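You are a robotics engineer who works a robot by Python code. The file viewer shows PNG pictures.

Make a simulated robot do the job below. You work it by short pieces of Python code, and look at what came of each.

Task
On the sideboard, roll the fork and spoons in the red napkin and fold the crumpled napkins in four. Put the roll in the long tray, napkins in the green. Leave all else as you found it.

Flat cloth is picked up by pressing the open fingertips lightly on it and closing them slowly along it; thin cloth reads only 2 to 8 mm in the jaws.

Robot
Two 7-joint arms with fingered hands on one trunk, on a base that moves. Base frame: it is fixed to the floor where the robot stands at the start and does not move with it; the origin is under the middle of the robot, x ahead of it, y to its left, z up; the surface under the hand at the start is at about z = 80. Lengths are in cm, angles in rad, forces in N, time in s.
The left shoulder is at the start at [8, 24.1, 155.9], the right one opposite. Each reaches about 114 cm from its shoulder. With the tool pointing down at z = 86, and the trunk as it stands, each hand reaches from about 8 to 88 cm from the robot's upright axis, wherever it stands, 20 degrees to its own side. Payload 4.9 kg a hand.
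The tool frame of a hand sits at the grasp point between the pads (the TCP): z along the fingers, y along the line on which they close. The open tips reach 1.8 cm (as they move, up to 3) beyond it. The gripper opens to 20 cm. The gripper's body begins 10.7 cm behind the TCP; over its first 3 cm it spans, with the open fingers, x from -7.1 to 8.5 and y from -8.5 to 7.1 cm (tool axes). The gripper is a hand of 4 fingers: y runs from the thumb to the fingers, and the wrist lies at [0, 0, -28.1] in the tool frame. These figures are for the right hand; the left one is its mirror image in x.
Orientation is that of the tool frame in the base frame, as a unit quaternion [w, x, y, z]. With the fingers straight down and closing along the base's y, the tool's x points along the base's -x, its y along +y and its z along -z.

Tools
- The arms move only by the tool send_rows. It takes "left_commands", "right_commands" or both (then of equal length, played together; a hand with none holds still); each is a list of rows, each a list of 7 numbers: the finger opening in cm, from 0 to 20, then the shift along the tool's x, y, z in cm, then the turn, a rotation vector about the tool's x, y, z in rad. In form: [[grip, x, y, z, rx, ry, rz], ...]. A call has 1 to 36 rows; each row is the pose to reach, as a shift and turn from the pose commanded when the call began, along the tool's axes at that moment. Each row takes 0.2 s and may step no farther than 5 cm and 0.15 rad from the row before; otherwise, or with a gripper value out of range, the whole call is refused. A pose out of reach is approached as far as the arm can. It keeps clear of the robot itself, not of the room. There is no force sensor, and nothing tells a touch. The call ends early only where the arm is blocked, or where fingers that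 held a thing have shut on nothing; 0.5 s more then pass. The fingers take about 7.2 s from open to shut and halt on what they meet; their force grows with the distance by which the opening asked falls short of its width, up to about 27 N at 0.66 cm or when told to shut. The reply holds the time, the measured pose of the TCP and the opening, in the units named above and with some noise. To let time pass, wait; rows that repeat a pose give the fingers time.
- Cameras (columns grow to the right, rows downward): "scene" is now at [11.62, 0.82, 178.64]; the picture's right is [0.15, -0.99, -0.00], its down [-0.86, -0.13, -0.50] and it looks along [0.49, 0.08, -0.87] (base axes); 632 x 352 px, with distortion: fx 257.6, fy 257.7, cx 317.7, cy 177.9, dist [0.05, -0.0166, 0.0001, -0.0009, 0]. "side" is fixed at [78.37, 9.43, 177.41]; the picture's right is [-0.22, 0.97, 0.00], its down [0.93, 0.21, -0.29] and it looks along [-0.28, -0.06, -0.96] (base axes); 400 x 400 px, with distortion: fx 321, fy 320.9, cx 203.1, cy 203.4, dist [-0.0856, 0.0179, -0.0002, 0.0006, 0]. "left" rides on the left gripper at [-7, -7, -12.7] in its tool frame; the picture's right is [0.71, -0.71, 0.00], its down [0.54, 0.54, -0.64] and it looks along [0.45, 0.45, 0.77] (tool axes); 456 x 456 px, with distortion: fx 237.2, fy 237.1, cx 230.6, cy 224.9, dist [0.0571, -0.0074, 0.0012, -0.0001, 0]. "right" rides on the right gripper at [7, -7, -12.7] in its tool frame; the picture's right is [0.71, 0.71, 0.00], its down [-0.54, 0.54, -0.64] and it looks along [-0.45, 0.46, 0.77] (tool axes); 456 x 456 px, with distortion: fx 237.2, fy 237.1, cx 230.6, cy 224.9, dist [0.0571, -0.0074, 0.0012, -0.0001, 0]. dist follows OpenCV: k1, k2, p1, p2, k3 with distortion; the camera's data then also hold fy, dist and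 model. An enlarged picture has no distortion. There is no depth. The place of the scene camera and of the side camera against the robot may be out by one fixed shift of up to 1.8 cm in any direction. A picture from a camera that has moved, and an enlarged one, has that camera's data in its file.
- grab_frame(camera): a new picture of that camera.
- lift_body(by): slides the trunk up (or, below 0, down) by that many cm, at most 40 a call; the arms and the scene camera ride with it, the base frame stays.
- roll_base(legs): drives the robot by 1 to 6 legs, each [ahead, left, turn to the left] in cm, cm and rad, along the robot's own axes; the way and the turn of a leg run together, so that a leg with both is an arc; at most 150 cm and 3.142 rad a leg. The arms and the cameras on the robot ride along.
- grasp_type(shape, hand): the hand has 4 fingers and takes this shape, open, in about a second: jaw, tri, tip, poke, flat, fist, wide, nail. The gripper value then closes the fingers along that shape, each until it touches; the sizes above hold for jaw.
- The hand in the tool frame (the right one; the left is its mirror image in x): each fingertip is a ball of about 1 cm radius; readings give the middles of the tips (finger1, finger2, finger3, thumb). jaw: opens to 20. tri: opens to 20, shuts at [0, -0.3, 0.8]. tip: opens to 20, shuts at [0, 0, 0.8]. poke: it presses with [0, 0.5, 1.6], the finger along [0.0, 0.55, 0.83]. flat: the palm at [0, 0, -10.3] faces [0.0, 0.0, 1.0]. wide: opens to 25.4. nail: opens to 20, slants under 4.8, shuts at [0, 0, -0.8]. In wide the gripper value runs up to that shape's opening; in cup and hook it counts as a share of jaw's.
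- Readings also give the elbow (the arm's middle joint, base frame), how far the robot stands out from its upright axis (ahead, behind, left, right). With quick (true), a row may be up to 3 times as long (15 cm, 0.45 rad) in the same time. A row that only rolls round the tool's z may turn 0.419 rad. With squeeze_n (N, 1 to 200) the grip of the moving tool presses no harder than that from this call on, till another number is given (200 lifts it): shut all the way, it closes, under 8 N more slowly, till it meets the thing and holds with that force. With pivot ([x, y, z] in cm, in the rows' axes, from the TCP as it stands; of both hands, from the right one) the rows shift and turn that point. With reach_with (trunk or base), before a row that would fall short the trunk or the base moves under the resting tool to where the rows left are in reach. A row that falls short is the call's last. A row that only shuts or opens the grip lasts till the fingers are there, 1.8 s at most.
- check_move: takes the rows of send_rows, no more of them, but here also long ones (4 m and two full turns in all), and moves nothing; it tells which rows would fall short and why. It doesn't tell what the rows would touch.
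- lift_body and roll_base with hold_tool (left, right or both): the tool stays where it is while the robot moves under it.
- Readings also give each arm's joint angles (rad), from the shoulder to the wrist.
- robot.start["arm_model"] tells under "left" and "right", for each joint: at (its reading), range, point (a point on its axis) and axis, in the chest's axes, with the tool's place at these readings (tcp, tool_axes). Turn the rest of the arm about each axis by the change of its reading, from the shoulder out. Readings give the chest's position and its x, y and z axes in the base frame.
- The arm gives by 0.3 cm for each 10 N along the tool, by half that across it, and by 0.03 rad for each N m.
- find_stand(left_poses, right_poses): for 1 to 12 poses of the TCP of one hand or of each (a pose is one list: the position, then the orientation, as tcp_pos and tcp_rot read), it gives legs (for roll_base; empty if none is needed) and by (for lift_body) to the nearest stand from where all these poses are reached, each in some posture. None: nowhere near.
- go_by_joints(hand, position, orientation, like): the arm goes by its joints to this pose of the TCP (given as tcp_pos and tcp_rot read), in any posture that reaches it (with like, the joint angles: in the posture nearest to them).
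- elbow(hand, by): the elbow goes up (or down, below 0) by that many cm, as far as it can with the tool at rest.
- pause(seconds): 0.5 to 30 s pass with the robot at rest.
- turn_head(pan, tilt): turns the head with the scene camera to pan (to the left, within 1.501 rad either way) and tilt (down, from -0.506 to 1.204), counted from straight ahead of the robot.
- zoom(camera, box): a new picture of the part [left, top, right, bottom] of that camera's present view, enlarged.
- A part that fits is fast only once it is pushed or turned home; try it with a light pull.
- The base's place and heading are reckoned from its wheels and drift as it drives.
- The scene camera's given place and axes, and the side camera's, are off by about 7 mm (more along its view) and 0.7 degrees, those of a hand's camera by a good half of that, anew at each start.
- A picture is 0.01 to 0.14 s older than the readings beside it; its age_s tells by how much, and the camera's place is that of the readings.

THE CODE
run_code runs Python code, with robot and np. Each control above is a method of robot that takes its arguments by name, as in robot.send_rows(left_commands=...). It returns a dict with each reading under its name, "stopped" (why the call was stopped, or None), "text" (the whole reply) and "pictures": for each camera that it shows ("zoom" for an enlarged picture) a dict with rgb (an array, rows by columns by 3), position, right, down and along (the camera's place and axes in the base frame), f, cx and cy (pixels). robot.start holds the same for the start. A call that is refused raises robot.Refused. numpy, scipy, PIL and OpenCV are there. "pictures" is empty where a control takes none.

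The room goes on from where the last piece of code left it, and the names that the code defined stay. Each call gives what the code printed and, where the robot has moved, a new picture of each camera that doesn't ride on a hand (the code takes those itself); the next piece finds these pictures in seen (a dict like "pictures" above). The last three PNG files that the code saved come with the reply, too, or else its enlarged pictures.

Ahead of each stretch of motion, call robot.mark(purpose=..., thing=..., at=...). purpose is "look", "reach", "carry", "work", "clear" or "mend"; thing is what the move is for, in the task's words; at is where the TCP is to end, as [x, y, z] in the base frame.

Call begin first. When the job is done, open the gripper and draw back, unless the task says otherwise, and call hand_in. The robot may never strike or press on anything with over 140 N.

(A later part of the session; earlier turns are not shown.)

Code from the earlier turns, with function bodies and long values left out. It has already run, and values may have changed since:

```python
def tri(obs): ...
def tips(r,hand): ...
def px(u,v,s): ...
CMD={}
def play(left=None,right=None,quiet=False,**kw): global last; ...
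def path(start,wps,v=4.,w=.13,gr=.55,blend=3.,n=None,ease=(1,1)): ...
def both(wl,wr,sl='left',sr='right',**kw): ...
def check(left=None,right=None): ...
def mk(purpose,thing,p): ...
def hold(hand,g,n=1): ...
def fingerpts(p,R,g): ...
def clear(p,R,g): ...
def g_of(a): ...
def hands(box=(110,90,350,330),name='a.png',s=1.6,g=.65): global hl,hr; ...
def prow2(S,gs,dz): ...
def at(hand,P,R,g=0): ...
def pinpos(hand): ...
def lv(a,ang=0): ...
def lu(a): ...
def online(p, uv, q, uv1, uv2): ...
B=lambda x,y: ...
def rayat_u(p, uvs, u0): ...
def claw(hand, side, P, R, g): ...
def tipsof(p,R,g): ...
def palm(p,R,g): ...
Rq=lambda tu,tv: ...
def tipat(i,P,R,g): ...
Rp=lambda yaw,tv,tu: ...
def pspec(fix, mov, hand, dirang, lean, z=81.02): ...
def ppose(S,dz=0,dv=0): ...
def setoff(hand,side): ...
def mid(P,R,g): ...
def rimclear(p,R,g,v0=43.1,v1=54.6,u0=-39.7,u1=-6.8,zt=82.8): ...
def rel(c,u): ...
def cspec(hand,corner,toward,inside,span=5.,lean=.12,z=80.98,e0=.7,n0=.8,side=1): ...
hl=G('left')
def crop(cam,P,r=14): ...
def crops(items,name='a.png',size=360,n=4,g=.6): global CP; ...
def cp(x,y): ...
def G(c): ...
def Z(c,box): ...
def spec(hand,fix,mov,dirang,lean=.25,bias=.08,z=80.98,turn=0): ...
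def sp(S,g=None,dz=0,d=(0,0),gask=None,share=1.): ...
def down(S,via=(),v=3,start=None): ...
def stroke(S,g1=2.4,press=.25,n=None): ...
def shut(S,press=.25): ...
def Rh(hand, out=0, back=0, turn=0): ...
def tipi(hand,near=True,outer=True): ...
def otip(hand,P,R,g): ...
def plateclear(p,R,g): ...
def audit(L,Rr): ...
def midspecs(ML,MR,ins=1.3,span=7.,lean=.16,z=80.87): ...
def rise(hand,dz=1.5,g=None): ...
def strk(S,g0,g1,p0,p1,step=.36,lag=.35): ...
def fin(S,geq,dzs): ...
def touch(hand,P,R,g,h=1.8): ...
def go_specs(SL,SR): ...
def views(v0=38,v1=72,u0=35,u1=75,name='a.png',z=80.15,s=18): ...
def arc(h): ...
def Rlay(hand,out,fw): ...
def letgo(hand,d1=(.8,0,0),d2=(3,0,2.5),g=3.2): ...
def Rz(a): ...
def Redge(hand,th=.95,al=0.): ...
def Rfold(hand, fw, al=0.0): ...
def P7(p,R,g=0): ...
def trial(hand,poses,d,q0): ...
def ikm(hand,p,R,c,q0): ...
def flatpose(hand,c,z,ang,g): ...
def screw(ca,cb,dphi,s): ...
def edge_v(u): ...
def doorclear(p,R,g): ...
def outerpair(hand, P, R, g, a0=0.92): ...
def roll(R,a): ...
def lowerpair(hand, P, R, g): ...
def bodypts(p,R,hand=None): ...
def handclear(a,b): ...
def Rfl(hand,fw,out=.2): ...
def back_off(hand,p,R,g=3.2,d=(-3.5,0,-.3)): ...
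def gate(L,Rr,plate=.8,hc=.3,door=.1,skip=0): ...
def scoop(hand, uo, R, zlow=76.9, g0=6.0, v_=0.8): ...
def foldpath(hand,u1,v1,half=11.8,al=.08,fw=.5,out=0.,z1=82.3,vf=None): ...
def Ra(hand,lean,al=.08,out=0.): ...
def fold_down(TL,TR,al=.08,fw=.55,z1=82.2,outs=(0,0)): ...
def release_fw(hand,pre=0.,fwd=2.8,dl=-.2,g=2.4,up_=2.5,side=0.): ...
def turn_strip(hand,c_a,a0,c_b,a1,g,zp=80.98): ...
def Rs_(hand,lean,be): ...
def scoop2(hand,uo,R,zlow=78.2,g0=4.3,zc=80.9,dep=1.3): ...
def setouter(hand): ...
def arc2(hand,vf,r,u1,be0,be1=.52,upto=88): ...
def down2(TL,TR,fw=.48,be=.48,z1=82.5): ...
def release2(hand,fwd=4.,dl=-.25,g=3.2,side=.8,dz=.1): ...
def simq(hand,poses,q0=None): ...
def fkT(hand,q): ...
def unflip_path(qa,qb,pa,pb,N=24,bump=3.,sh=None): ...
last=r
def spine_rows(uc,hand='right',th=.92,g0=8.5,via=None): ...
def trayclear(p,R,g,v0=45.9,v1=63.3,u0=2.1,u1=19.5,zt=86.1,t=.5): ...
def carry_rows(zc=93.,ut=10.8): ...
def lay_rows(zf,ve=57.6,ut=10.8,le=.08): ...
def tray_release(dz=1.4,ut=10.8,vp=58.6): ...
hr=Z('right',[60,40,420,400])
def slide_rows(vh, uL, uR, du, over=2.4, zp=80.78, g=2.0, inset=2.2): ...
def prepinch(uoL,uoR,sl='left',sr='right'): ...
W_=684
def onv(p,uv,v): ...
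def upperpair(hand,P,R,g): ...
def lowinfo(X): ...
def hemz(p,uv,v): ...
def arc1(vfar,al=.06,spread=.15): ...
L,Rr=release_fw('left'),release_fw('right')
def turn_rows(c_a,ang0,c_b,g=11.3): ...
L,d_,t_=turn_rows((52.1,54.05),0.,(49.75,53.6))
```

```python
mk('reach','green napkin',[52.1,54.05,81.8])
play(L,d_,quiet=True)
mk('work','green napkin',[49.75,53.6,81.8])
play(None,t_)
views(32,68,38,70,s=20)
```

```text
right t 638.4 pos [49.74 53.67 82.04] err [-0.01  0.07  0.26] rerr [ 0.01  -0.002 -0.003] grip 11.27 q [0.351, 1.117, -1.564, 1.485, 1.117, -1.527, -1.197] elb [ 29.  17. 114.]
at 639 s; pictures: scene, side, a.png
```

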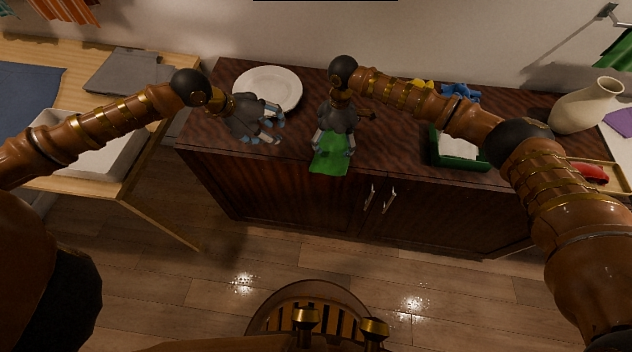

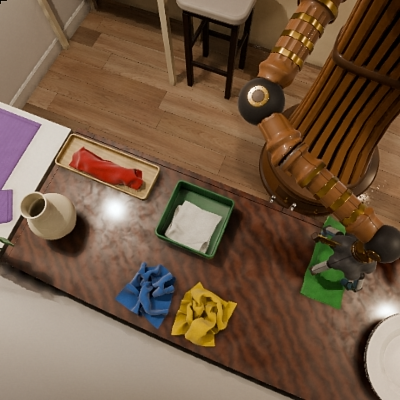

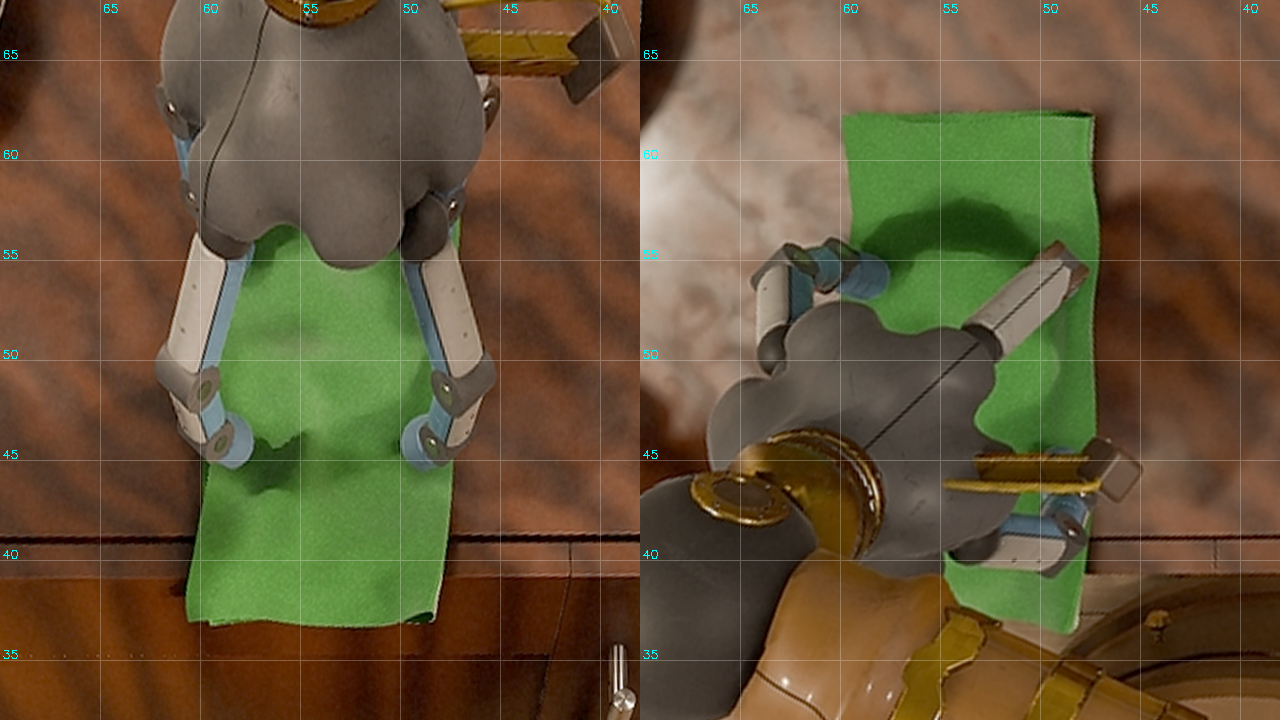

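```python
def prepinch2(uoL,uoR,be=.6,g=4.6,z=78.2):
    p0,R0,g0=CMD['right']
    wr=[(p0+[0,0,2.0],R0,g0),otip('right',[38,uoR-1.5,85],Rs_('right',-.5,be*.65),7.),otip('right',[33.6,uoR-.3,80.5],Rs_('right',-.85,be),g),otip('right',[34.6,uoR,z],Rs_('right',-.9,be),g)]
    wl=[otip('left',[35,uoL+7,84],Rs_('left',-.7,be*.95),g),otip('left',[33.6,uoL+2.5,80],Rs_('left',-.87,be),g),otip('left',[34.6,uoL+.6,z],Rs_('left',-.9,be),g)]
    Rr=path('right',wr,v=[1.1,2.2,2,1.3],blend=1.5,ease=(.5,1));L=path('left',wl,v=[2,2,1.3],blend=1.5,n=len(Rr))
    return L,Rr
L,Rr=prepinch2(58.2,49.9)
audit(L,Rr);print([handclear(a,b) for a,b in zip(L,Rr)]);check(L,Rr);print(simq('right',Rr)[::4],simq('left',L)[::4])
for gl,gr in((4.6,4.6),(4.6,0),(3.5,3.5),(0,0)):
    print(gl,gr,handclear(otip('left',[37.9,58.2,78.2],Rs_('left',-.9,.6),gl),otip('right',[37.9,49.9,78.2],Rs_('right',-.9,.6),gr)))
```

```text
n 18 plate 12.32 hands -1.9 green tray L/R 35.36 23.59 lowest 76.01 76.01
[8.66, 7.98, 7.25, 6.68, 6.17, 5.73, 5.3, 4.82, 4.39, 3.93, 3.44, 2.69, 1.77, 0.84, -0.27, -1.16, -1.73, -1.9]
every row is in reach
left fingertips at the last pose, as now bent (base frame): [[44.0, 52.1, 78.3], [41.5, 48.8, 79.9], [44.1, 48.4, 83.3], [46.7, 51.6, 81.8]]
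right fingertips at the last pose, as now bent (base frame): [[41.8, 41.5, 75.5], [39.0, 49.8, 78.8], [44.7, 48.8, 86.1], [47.5, 40.5, 82.9]]
[[ 0.34  1.12 -1.56  1.47  1.12 -1.53 -1.21  0.  ]
 [ 0.53  1.09 -1.62  1.79  0.97 -1.46 -1.12  0.  ]
 [ 0.8   1.   -1.77  2.13  0.68 -1.31 -1.06  0.  ]
 [ 1.12  0.92 -2.12  2.28  0.22 -1.   -1.08  0.  ]
 [ 1.33  0.83 -2.37  2.2  -0.16 -0.7  -1.07  0.  ]] [[ 1.31  1.15 -1.79  2.12  1.14 -1.01 -1.63  0.  ]
 [ 1.4   1.06 -1.91  2.23  0.93 -0.94 -1.61  0.  ]
 [ 1.53  0.94 -2.09  2.31  0.68 -0.83 -1.63  0.  ]
 [ 1.67  0.83 -2.32  2.29  0.39 -0.67 -1.67  0.  ]
 [ 1.71  0.74 -2.41  2.21  0.27 -0.59 -1.7   0.  ]]
4.6 4.6 -2.5
4.6 0 0.34
3.5 3.5 -1.22
0 0 2.86
at 639 s; pictures: scene, side
```

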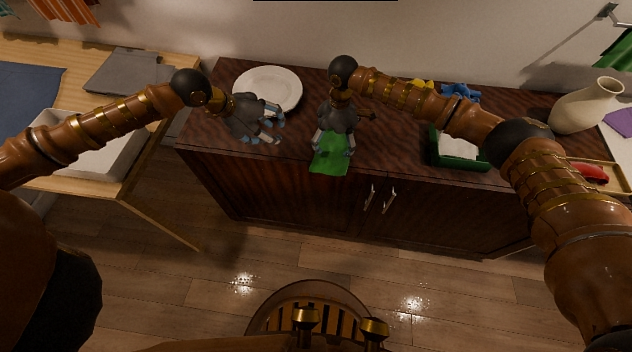

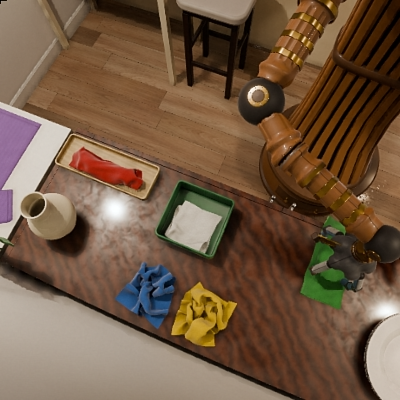

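```python
L,Rr=prepinch2(62.0,49.9)
gate(L,Rr,door=-1);gate(L[4:],Rr[4:])
mk('reach','green napkin',[37.5,50.5,81])
play(L,Rr)
hands(box=(110,90,350,330),s=1.5)
crops([('scene',[37.5,60,79.5],9),('side',[37.5,60,79.5],15),('scene',[37.5,48.5,80],9),('side',[37.5,48.5,80],15)],name='b.png')
```

```text
n 18 plate 12.29 hands 1.9 tray 23.59 door 1.46
n 14 plate 15.56 hands 1.9 tray 23.59 door 1.46
left t 643.4 pos [34.43 61.13 81.22] err [-0.07  0.01 -0.04] rerr [ 0.    -0.004 -0.001] grip 4.6 q [1.656, 0.888, -2.396, 2.211, 0.22, -0.483, -1.548] elb [-11. 108. 102.]
right t 643.4 pos [34.5  51.36 81.28] err [ 0.   -0.02  0.02] rerr [-0.001  0.    -0.001] grip 4.72 q [1.314, 0.834, -2.374, 2.201, -0.187, -0.709, -1.049] elb [  1.  -3. 101.]
at 643 s; pictures: scene, side, a.png, b.png
```

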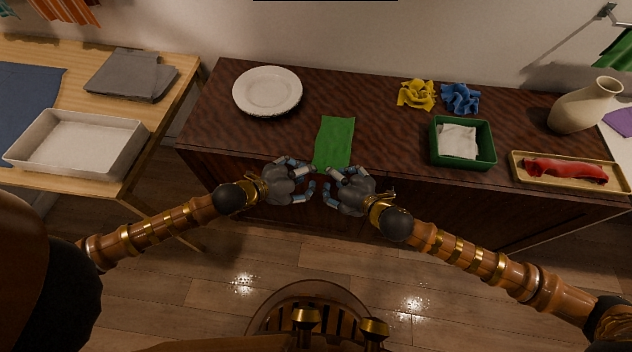

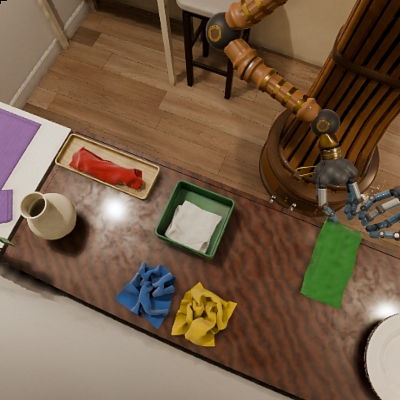

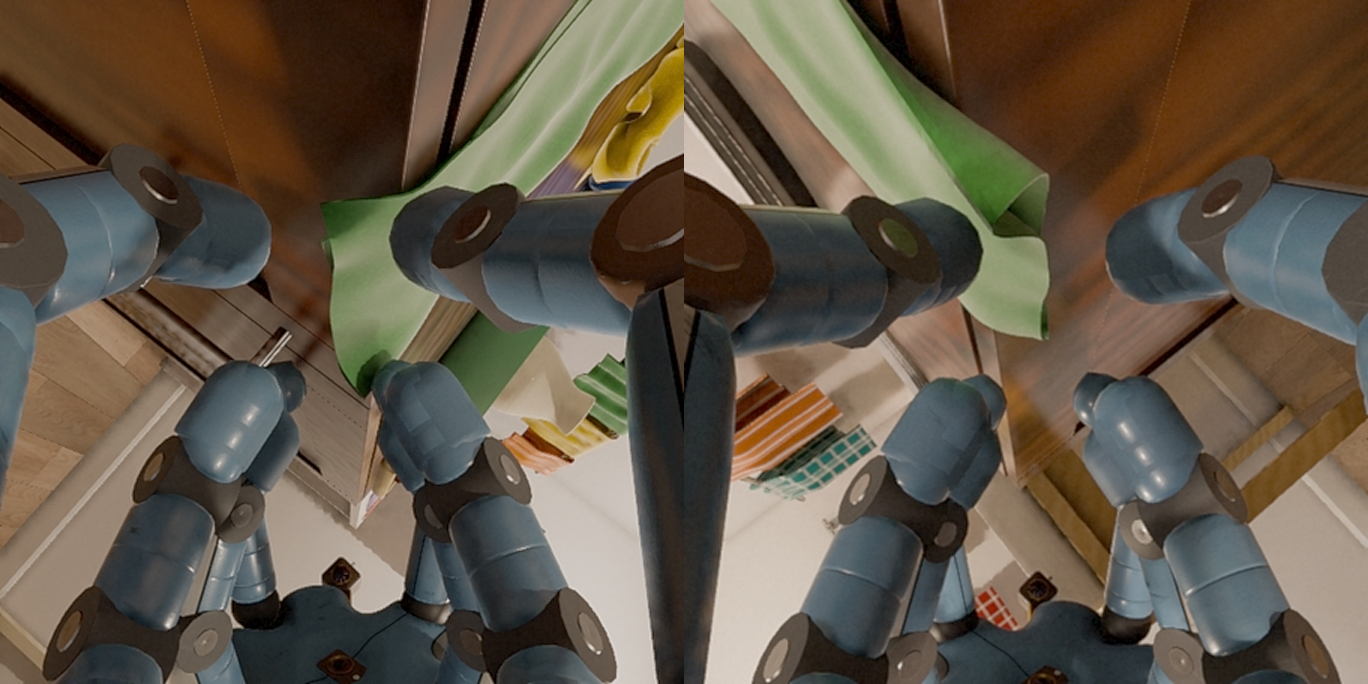

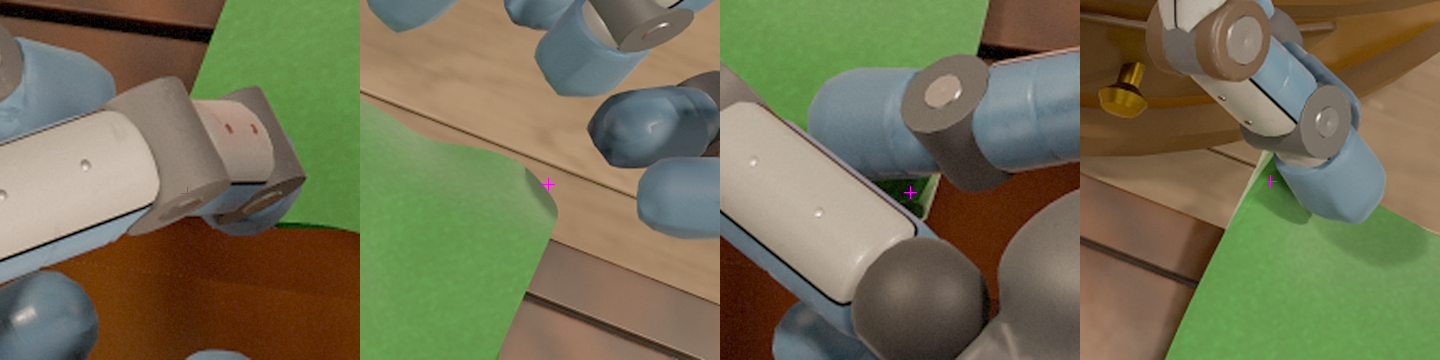

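```python
print('L top corner',tri([(hl,px(322,203,1.5)),(hr,px(1041-W_,339,1.5))]))
print('L bottom corner',tri([(hl,px(322,244,1.5)),(hr,px(1048-W_,334,1.5))]))
print('R fold lower',tri([(hr,px(1048-W_,176,1.5)),cp(924,218)]),tri([(hr,px(1048-W_,176,1.5)),(hl,px(360,395,1.5))]))
for v in (36.5,37,37.5): print(v,onv(hr,px(1048-W_,176,1.5),v),onv(hr,px(1043-W_,235,1.5),v),onv(hr,px(996-W_,228,1.5),v),onv(hl,px(335,340,1.5),v),onv(hl,px(331,280,1.5),v))
print(tips(last,'right').round(1),tips(last,'left').round(1))
```

```text
L top corner (array([37.36, 60.84, 78.56]), [0.22, 0.22])
L bottom corner (array([37.  , 59.28, 78.68]), [0.14, 0.14])
R fold lower (array([36.92, 48.19, 79.57]), [0.23, 0.23]) (array([36.51, 47.33, 80.11]), [0.35, 0.35])
36.5 [36.5  47.77 79.65] [36.5  50.   79.72] [36.5  48.29 80.92] [36.5  53.29 79.25] [36.5  58.46 79.19]
37 [37.   48.81 79.21] [37.   51.25 79.28] [37.   49.39 80.6 ] [37.   51.34 78.83] [37.   56.95 78.76]
37.5 [37.5  49.86 78.77] [37.5  52.51 78.84] [37.5  50.49 80.27] [37.5  49.39 78.4 ] [37.5  55.43 78.32]
[[34.5 49.9 78.3]
 [32.5 53.7 79.9]
 [35.5 53.7 83.6]
 [37.5 49.8 81.9]] [[34.5 62.6 78.2]
 [32.5 58.8 79.8]
 [35.3 58.7 83.4]
 [37.3 62.6 81.8]]
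at 643 s; pictures: none, as the robot has not moved
```

```python
def pinch2_rows(h,uo,zl,g0,be=.6,start=None,pre=None):
    R=Rs_(h,-.9,be);ev=edge_v(uo)
    w=(pre or [])+[otip(h,[ev-3.6,uo,zl],R,g0),otip(h,[ev-1.35,uo,zl],R,g0)]
    a=path(start or h,w,v=[1.5]*(len(w)-1)+[1.],blend=.7,ease=(.5,.5))
    b=path(a[-1],[otip(h,[ev-1.35,uo,79.0],R,max(g0-2.2,3.)),outerpair(h,[ev-1.05,uo,80.45],R,2.2)],v=1,blend=.5,ease=(0,0))
    return a,b
a_,b_=pinch2_rows('right',49.9,77.6,6.)
audit([],a_+b_);lowinfo((a_+b_)[3::2])
Rc=(b_[-1][0],b_[-1][1],0)
for be in(.6,.7):
  for g0 in(4.8,5.4):
    aL,bL=pinch2_rows('left',57.9,77.4,g0,be)
    print(be,g0,[handclear(x,Rc) for x in aL+bL])
lowinfo((aL+bL)[3::2])
```

```text
n 13 plate 23.15 hands 1.22 green tray L/R 38.98 22.76 lowest 76.01 75.41
[36.5 49.9 77.6] [37.5 54.6 84. ] door 1.78 handle 4.68 g 6.0
[38.  49.9 77.6] [39.  54.6 84. ] door 0.35 handle 4.21 g 6.0
[38.  49.9 78.3] [38.8 53.9 83.8] door 0.35 handle 4.15 g 4.9
[37.9 49.9 78.9] [38.7 53.3 83.5] door 0.37 handle 4.1 g 3.8
[37.7 49.6 79.1] [38.3 52.4 82.9] door 0.6 handle 3.73 g 2.7
0.6 4.8 [3.99, 2.65, 1.32, -0.01, -0.37, -0.23, -0.06, 0.19, 0.37, 0.6, 1.02, 1.61]
0.6 5.4 [3.94, 2.52, 1.07, -0.34, -0.7, -0.41, -0.2, -0.09, 0.06, 0.29, 0.56, 1.06, 1.61]
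0.7 4.8 [4.06, 2.87, 1.65, 0.49, 0.18, 0.27, 0.36, 0.62, 0.82, 1.06, 1.46, 2.02]
0.7 5.4 [4.01, 2.73, 1.44, 0.17, -0.13, 0.03, 0.18, 0.35, 0.53, 0.76, 1.03, 1.5, 2.02]
[35.7 58.1 77.4] [36.3 54.1 83.6] door 2.5 handle 14.4 g 5.4
[37.5 57.9 77.4] [38.1 53.9 83.6] door 0.74 handle 14.02 g 5.4
[37.9 57.9 77.8] [38.4 54.2 83.5] door 0.35 handle 14.31 g 4.9
[37.8 57.9 78.5] [38.3 54.8 83.4] door 0.36 handle 14.94 g 3.8
[37.7 58.1 79. ] [38.1 55.5 83. ] door 0.51 handle 15.72 g 2.7
at 643 s; pictures: none, as the robot has not moved
```

```python
play(None,a_+b_,squeeze_n=8,quiet=True)
play(None,hold('right',0,2),squeeze_n=8)
print(last['right_fingertips'],setouter('right'))
hands(box=(110,90,350,330),s=1.5)
```

```text
right t 647.5 pos [37.34 50.23 81.19] err [0.02 0.02 0.01] rerr [-0.001  0.    -0.001] grip 2.3 q [1.271, 0.866, -2.311, 2.159, -0.136, -0.668, -1.044] elb [  3.  -3. 102.]
[[1.4, -0.01, 0.41], [-0.12, 1.38, 0.37], [-1.18, 0.02, 0.21], [0.0, -1.48, 0.49]] [38.09 49.62 80.62]
at 648 s; pictures: scene, side, a.png
```

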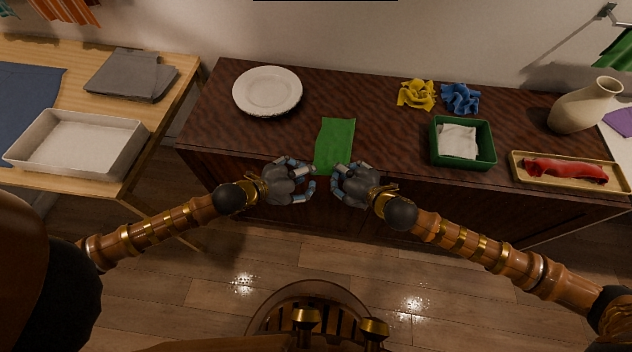

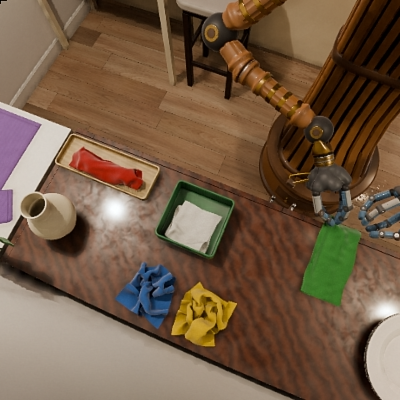

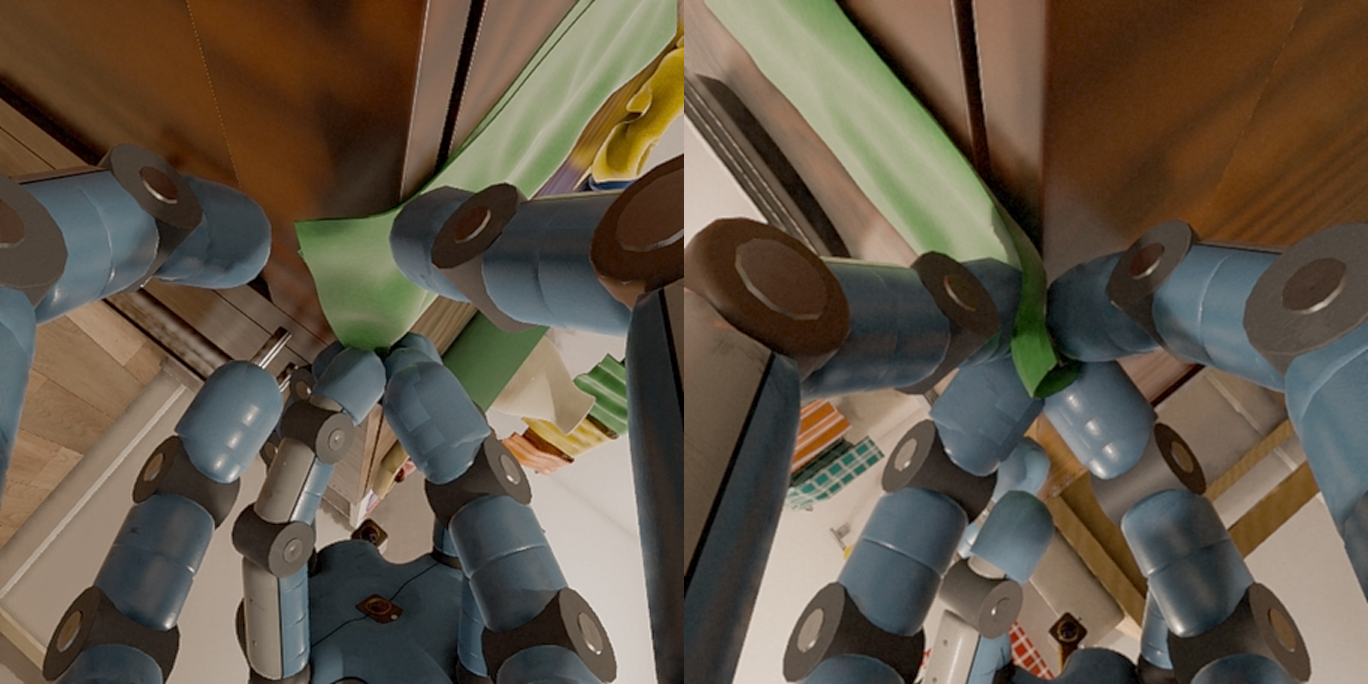

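```python
crops([('scene',[37.5,58,79],11),('side',[37.5,58,79],18)],name='b.png',size=600,n=2)
for v in (36.5,37,37.5,38): print(v,onv(hl,px(296,221,1.5),v),onv(hl,px(299,252,1.5),v),onv(hl,px(318,295,1.5),v),onv(hl,px(333,330,1.5),v))
views(32,68,38,70,s=20)
```

```text
36.5 [36.5  60.62 78.12] [36.5  58.78 78.06] [36.5  56.51 78.64] [36.5  54.23 79.19]
37 [37.   59.28 77.59] [37.   57.29 77.53] [37.   54.83 78.16] [37.   52.36 78.76]
37.5 [37.5  57.95 77.06] [37.5 55.8 77. ] [37.5  53.15 77.68] [37.5  50.48 78.33]
38 [38.   56.62 76.54] [38.   54.32 76.47] [38.   51.48 77.2 ] [38.   48.61 77.89]
at 648 s; pictures: b.png, a.png
```

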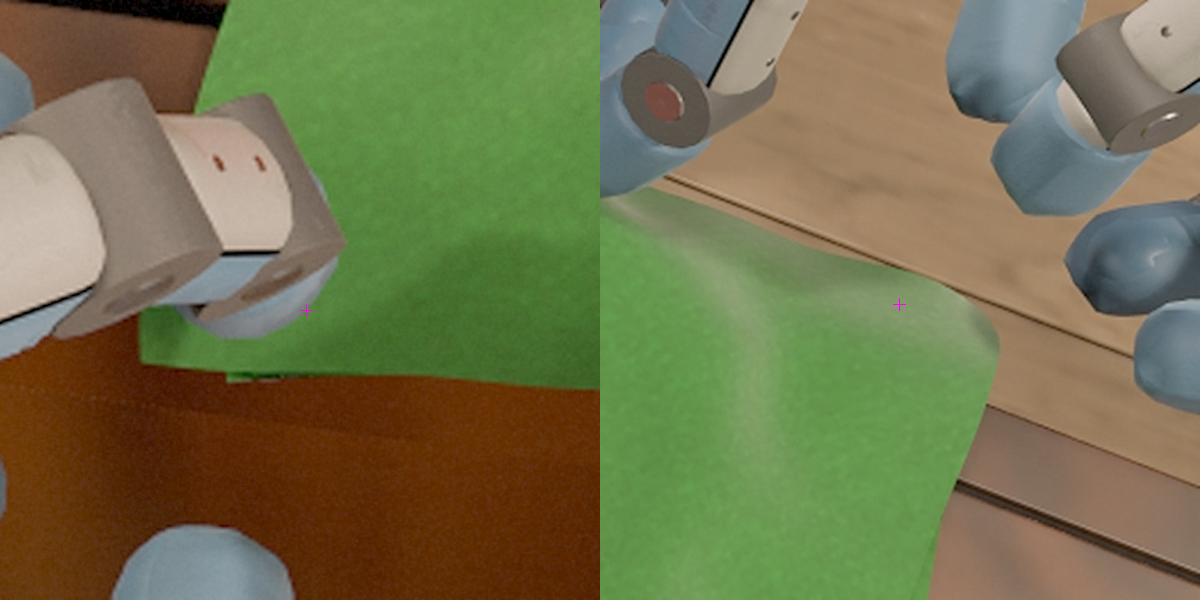

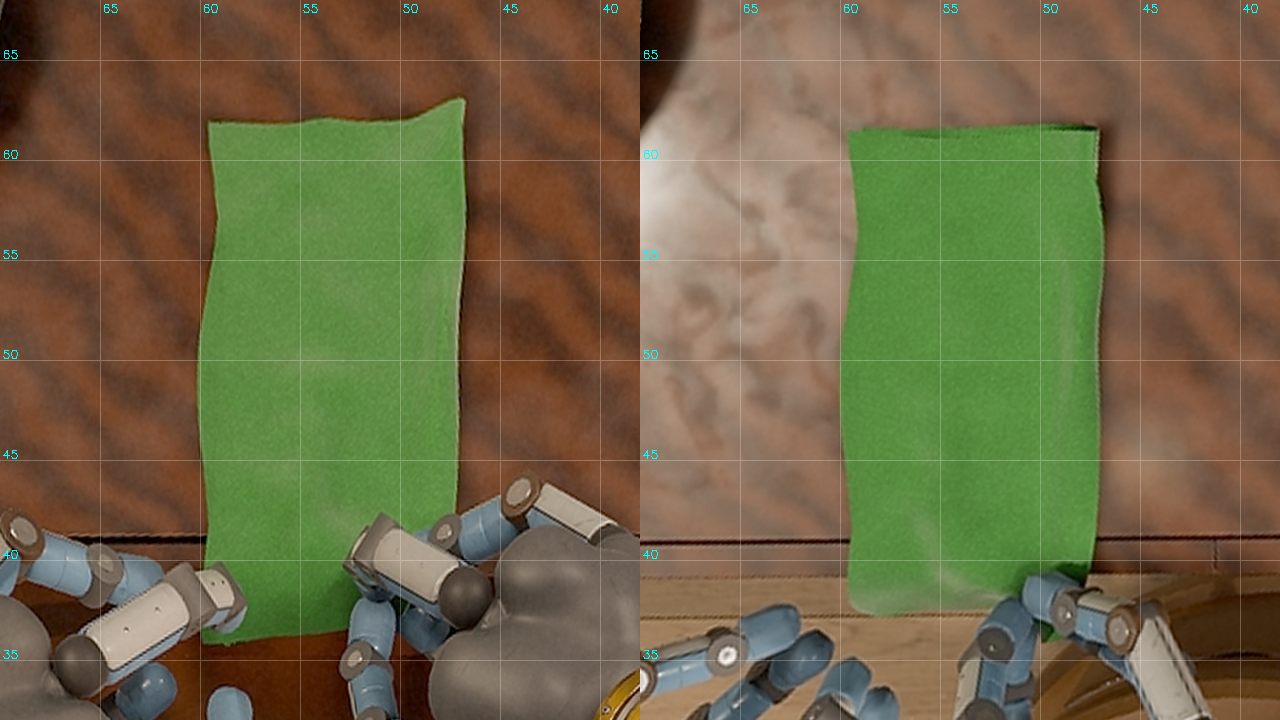

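```python
print(tri([(hl,px(296,221,1.5)),cp(141,362)]),tri([(hl,px(299,252,1.5)),cp(228,382)]))
for be,g0,zl,uo in((.72,5.6,76.6,57.6),(.8,5.6,76.6,57.6),(.8,6,76.5,57.6)):
    aL,bL=pinch2_rows('left',uo,zl,g0,be)
    print(be,g0,[handclear(x,(CMD['right'][0],CMD['right'][1],.8)) for x in aL+bL]);print(tips(last,'right').round(1));lowinfo(aL[-1:])
    p,R,g=aL[-1];F=fingerpts(p,R,g);print([F[i*25][0].round(1) for i in range(4)],doorclear(p,R,g))
```

```text
(array([36.86, 60.02, 77.95]), [0.15, 0.15]) (array([36.61, 58.86, 78.16]), [0.15, 0.15])
0.72 5.6 [3.84, 2.55, 1.26, -0.01, -0.58, -0.6, -0.5, -0.24, 0.02, 0.2, 0.42, 0.74, 1.15, 1.56]
[[37.4 49.6 79.9]
 [36.6 51.3 80.7]
 [37.6 51.  82. ]
 [38.8 49.6 81.4]]
[37.9 57.6 76.6] [38.4 53.6 83. ] door 0.35 handle 13.58 g 5.6
[array([38.4, 53.6, 83. ]), array([35.1, 53.6, 78.8]), array([37.9, 57.6, 76.6]), array([41.2, 57.6, 80.8])] -0.22
0.8 5.6 [3.9, 2.73, 1.56, 0.42, -0.07, -0.17, -0.12, 0.13, 0.37, 0.56, 0.79, 1.11, 1.49, 1.88]
[[37.4 49.6 79.9]
 [36.6 51.3 80.7]
 [37.6 51.  82. ]
 [38.8 49.6 81.4]]
[37.9 57.6 76.6] [38.2 53.9 83.2] door 0.35 handle 13.92 g 5.6
[array([38.2, 53.9, 83.2]), array([34.8, 53.9, 79. ]), array([37.9, 57.6, 76.6]), array([41.2, 57.6, 80.8])] -0.22
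0.8 6 [3.87, 2.64, 1.43, 0.24, -0.28, -0.36, -0.27, -0.01, 0.22, 0.43, 0.74, 1.1, 1.49, 1.88]
[[37.4 49.6 79.9]
 [36.6 51.3 80.7]
 [37.6 51.  82. ]
 [38.8 49.6 81.4]]
[37.9 57.6 76.5] [38.2 53.7 83.5] door 0.35 handle 13.73 g 6.0
[array([38.2, 53.7, 83.5]), array([34.7, 53.7, 79. ]), array([37.9, 57.6, 76.5]), array([41.4, 57.6, 80.9])] -0.1
at 648 s; pictures: none, as the robot has not moved
```

```python
def side_pinch(uo,be=.72,g0=5.,zl=77.8,u_out=61.6):
    h='left';R=Rs_(h,-.9,be);ev=edge_v(uo)
    a=path(h,[otip(h,[ev-1.6,u_out+.6,zl-.3],R,g0),otip(h,[ev-1.3,u_out-1,zl-.1],R,g0),otip(h,[ev-1.3,uo,zl],R,g0)],v=[1.2,1.,.9],blend=.6,ease=(.5,.5))
    b=path(a[-1],[otip(h,[ev-1.3,uo,79.0],R,3.),outerpair(h,[ev-1.05,uo,80.45],R,2.2)],v=1,blend=.5,ease=(0,0))
    return a,b
aL,bL=side_pinch(57.6)
Rc=(CMD['right'][0],CMD['right'][1],.8)
print([handclear(x,Rc) for x in aL+bL],[doorclear(*x) for x in aL+bL]);check(aL+bL,None);print(simq('left',aL+bL)[::3])
```

```text
[4.39, 4.28, 4.23, 3.49, 2.61, 1.79, 0.98, 0.17, -0.19, 0.0, 0.21, 0.43, 0.65, 1.07, 1.56] [np.float64(1.06), np.float64(0.56), np.float64(0.4), np.float64(0.39), np.float64(0.28), np.float64(0.28), np.float64(0.29), np.float64(0.3), np.float64(0.3), np.float64(0.3), np.float64(0.3), np.float64(0.3), np.float64(0.32), np.float64(0.46), np.float64(0.35)]
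every row is in reach
left fingertips at the last pose, as now bent (base frame): [[46.8, 51.5, 78.0], [43.8, 48.5, 79.9], [46.6, 48.0, 83.6], [49.5, 51.0, 81.7]]
[[ 1.61  0.9  -2.36  2.18  0.26 -0.46 -1.55  0.  ]
 [ 1.45  0.96 -2.3   2.08  0.37 -0.31 -1.53  0.  ]
 [ 1.44  0.9  -2.28  2.09  0.34 -0.37 -1.54  0.  ]
 [ 1.43  0.88 -2.28  2.09  0.33 -0.39 -1.54  0.  ]
 [ 1.44  0.89 -2.28  2.1   0.34 -0.39 -1.53  0.  ]]
at 648 s; pictures: scene, side
```

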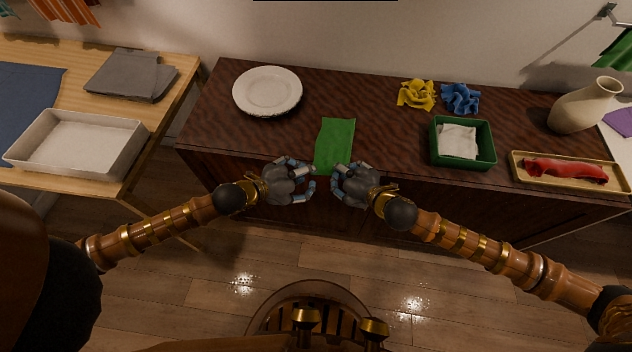

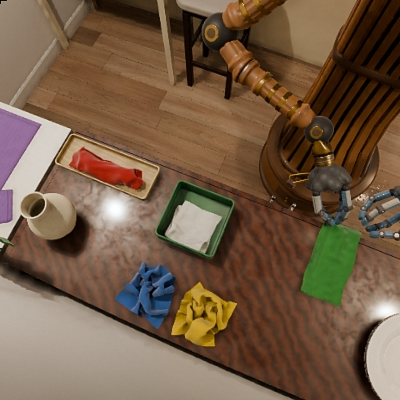

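```python
def side_pinch(uo,be=.72,g0=5.,zl=77.8,u_out=61.6):
    h='left';R=Rs_(h,-.9,be);ev=edge_v(uo)
    a=path(h,[otip(h,[ev-1.6,u_out+.6,zl-.3],R,g0),otip(h,[ev-1.3,u_out-1,zl-.1],R,g0),otip(h,[ev-1.3,uo+1,zl+.05],R,g0-.1),otip(h,[ev-1.3,uo,zl+.45],R,g0-.85)],v=[1.2,1.,.9,.8],blend=.6,ease=(.5,0))
    b=path(a[-1],[otip(h,[ev-1.3,uo,79.0],R,3.),outerpair(h,[ev-1.05,uo,80.45],R,2.2)],v=1,blend=.5,ease=(0,0))
    return a,b
aL,bL=side_pinch(57.6)
print([handclear(x,Rc) for x in aL+bL])
mk('reach','green napkin',bL[-1][0])
play(aL+bL,None,squeeze_n=8,quiet=True)
play(hold('left',0,2),None,squeeze_n=8)
print(last['left_fingertips'],setouter('left'))
hands(box=(110,90,350,330),s=1.5)
views(32,68,38,70,s=18,name='b.png')
```

```text
[4.37, 4.28, 4.1, 3.19, 2.25, 1.37, 0.65, 0.17, 0.4, 0.63, 1.05, 1.56]
left t 651.6 pos [37.13 57.41 81.17] err [-0.08 -0.02 -0.03] rerr [-0.003 -0.003  0.004] grip 1.99 q [1.475, 0.902, -2.307, 2.112, 0.323, -0.367, -1.536] elb [ -5. 108. 103.]
[[-1.39, 0.02, 0.43], [0.04, 1.31, 0.42], [1.12, 0.01, 0.44], [-0.04, -1.41, 0.45]] [37.98 57.9  80.58]
at 652 s; pictures: scene, side, a.png, b.png
```

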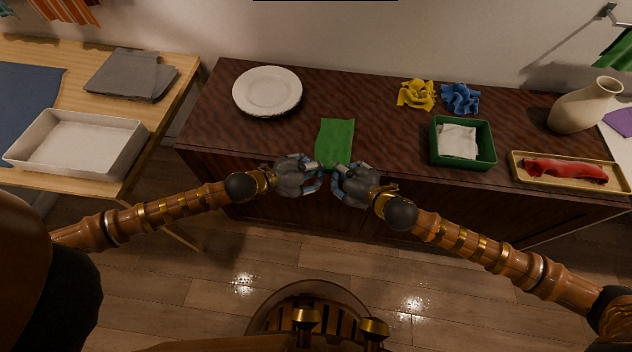

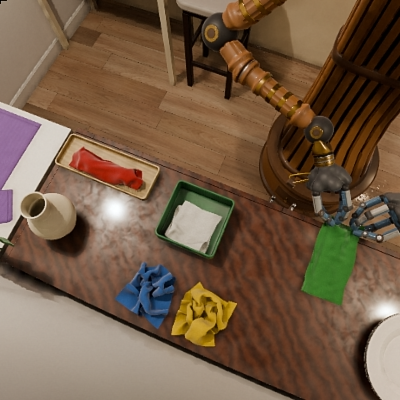

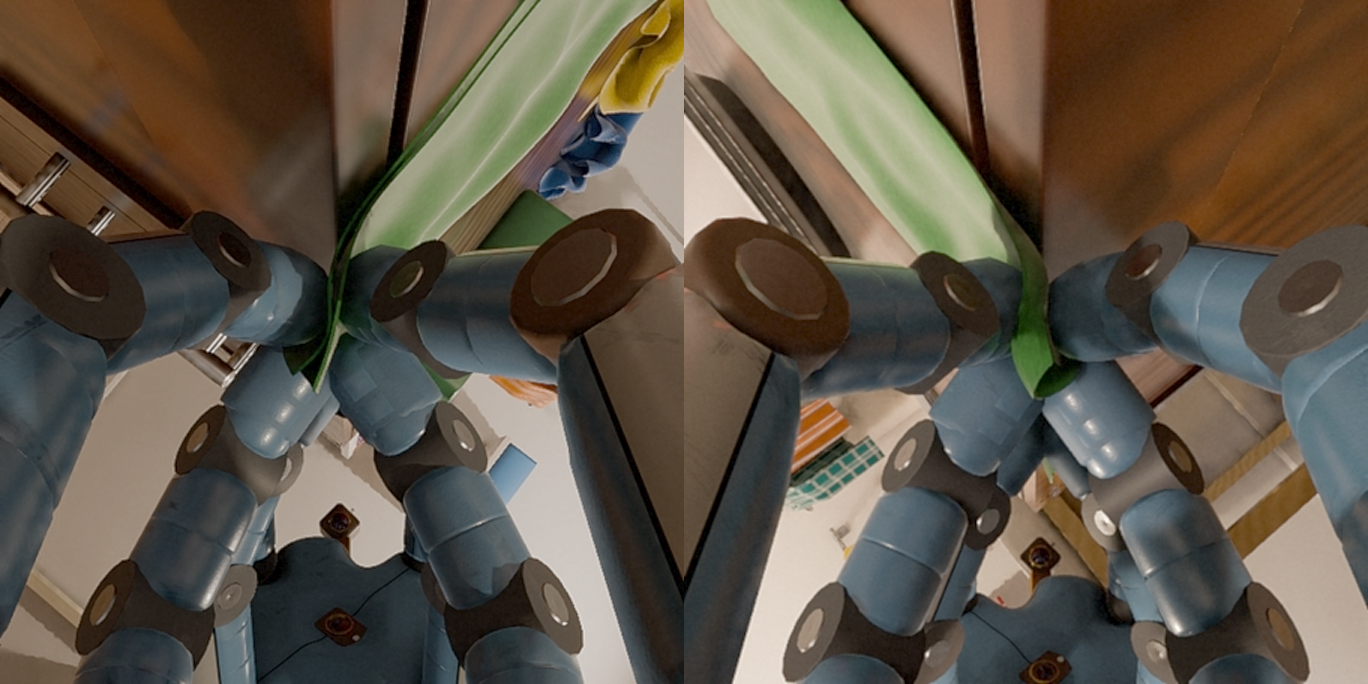

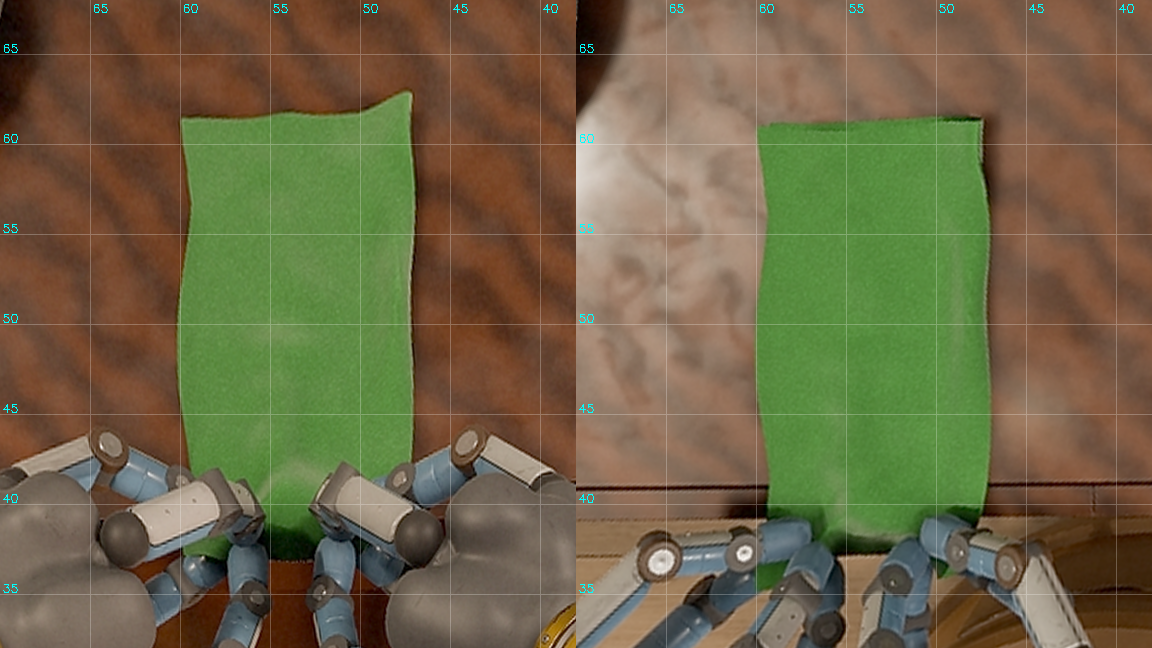

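```python
L,Rr=both(arc2('left',48,9,58.35,.72,.52),arc2('right',48,9,49.35,.6,.5),v=1.4,w=.11,blend=2,ease=(1,1))
gate([(p,R,.8) for p,R,g in L],[(p,R,.8) for p,R,g in Rr],door=-.1);check(L,Rr);print(simq('left',L)[::3],simq('right',Rr)[::3])
```

```text
n 13 plate 14.42 hands 1.31 tray 22.13 door 0.35
every row is in reach
left fingertips at the last pose, as now bent (base frame): [[56.4, 49.6, 89.3], [56.3, 48.0, 90.3], [58.0, 47.8, 90.2], [58.4, 49.2, 89.2]]
right fingertips at the last pose, as now bent (base frame): [[54.9, 40.7, 89.4], [55.4, 42.4, 90.3], [57.1, 41.8, 90.2], [56.9, 40.3, 89.2]]
[[ 1.43  0.91 -2.28  2.11  0.36 -0.39 -1.52  0.  ]
 [ 1.25  1.04 -2.11  2.15  0.63 -0.6  -1.4   0.  ]
 [ 1.04  1.21 -1.93  2.08  1.06 -0.75 -1.35  0.  ]
 [ 0.88  1.29 -1.8   1.87  1.48 -0.92 -1.45  0.  ]
 [ 0.77  1.31 -1.73  1.68  1.67 -1.07 -1.52  0.  ]] [[ 1.25  0.88 -2.29  2.15 -0.09 -0.67 -1.04  0.  ]
 [ 1.05  1.05 -2.1   2.19  0.33 -0.79 -1.    0.  ]
 [ 0.88  1.25 -1.94  2.1   0.87 -0.81 -1.03  0.  ]
 [ 0.77  1.33 -1.82  1.88  1.4  -0.89 -1.26  0.  ]
 [ 0.68  1.33 -1.75  1.69  1.63 -1.03 -1.4   0.  ]]
at 652 s; pictures: scene, side
```

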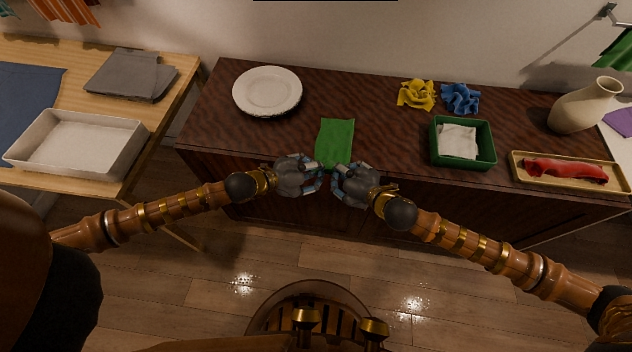

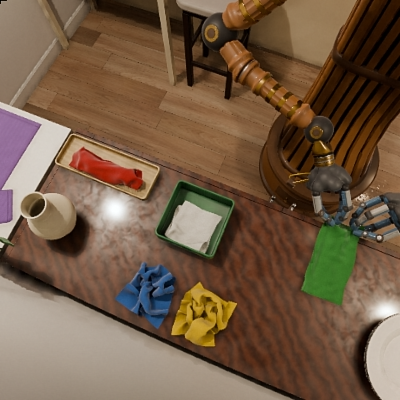

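```python
mk('work','green napkin',[58,49.4,83.5])
play(L,Rr,squeeze_n=8)
views(36,68,38,70,s=20)
hands(box=(110,90,350,330),s=1.3,name='b.png')
```

```text
left t 654.7 pos [48.19 57.64 90.27] err [-0.18 -0.07  0.1 ] rerr [-0.006 -0.005  0.   ] grip 1.87 q [0.785, 1.342, -1.765, 1.724, 1.689, -1.025, -1.511] elb [ 22. 103. 122.]
right t 654.7 pos [48.3  50.06 90.26] err [-0.03  0.03  0.08] rerr [0.002 0.005 0.001] grip 2.26 q [0.684, 1.354, -1.766, 1.71, 1.648, -1.004, -1.381] elb [ 27.   3. 123.]
at 655 s; pictures: scene, side, a.png, b.png
```

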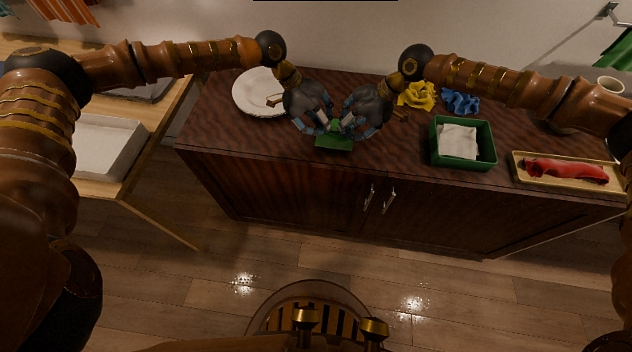

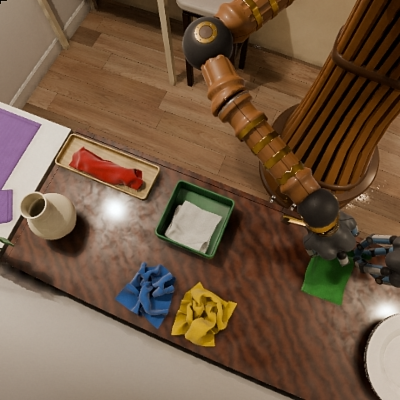

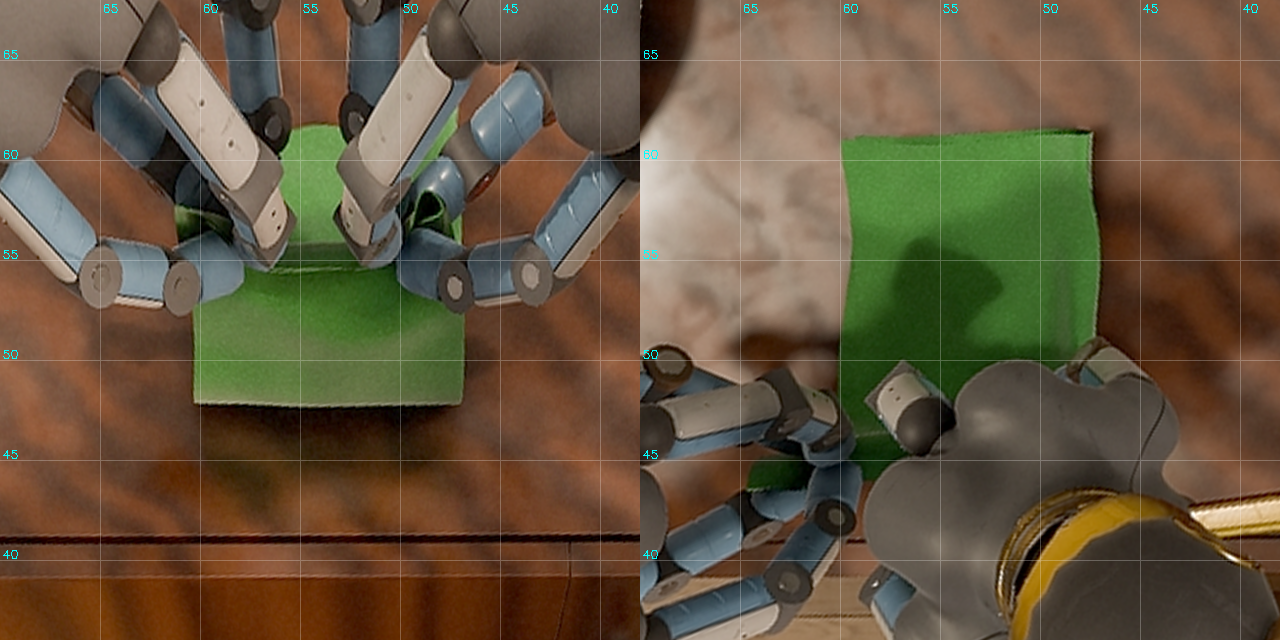

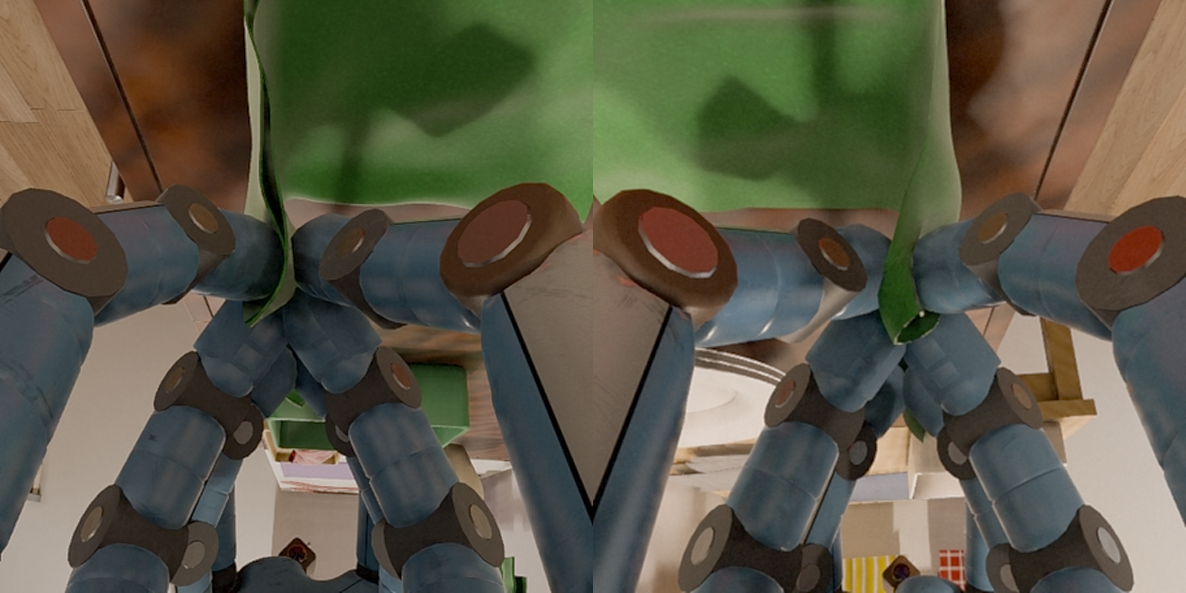

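```python
L,Rr=down2((57.6,58.05),(58.3,49.1),fw=.45,be=.48)
gate([(p,R,.8) for p,R,g in L],[(p,R,.8) for p,R,g in Rr]);check(L,Rr);print(simq('left',L)[::3],simq('right',Rr)[::3],clear(*L[-1]),clear(*Rr[-1]))
```

```text
n 12 plate 5.96 hands 0.87 tray 20.97 door 9
every row is in reach
left fingertips at the last pose, as now bent (base frame): [[65.7, 47.5, 82.9], [66.0, 45.8, 83.7], [67.5, 46.0, 83.1], [67.4, 47.4, 82.1]]
right fingertips at the last pose, as now bent (base frame): [[64.9, 38.7, 83.0], [65.6, 40.5, 83.8], [67.1, 40.0, 83.0], [66.6, 38.5, 82.0]]
[[ 0.76  1.34 -1.76  1.67  1.71 -1.04 -1.53  0.  ]
 [ 0.65  1.31 -1.72  1.44  1.84 -1.16 -1.61  0.  ]
 [ 0.51  1.28 -1.68  1.15  1.95 -1.29 -1.71  0.  ]
 [ 0.36  1.25 -1.65  0.83  2.02 -1.41 -1.82  0.  ]] [[ 0.67  1.35 -1.76  1.67  1.67 -1.02 -1.41  0.  ]
 [ 0.57  1.31 -1.71  1.41  1.83 -1.16 -1.59  0.  ]
 [ 0.41  1.27 -1.66  1.07  1.95 -1.33 -1.76  0.  ]
 [ 0.19  1.25 -1.62  0.63  2.02 -1.49 -1.96  0.  ]] [np.float64(34.33), np.float64(61.01), np.float64(80.89)] [np.float64(20.97), np.float64(47.79), np.float64(80.93)]
at 655 s; pictures: scene, side
```

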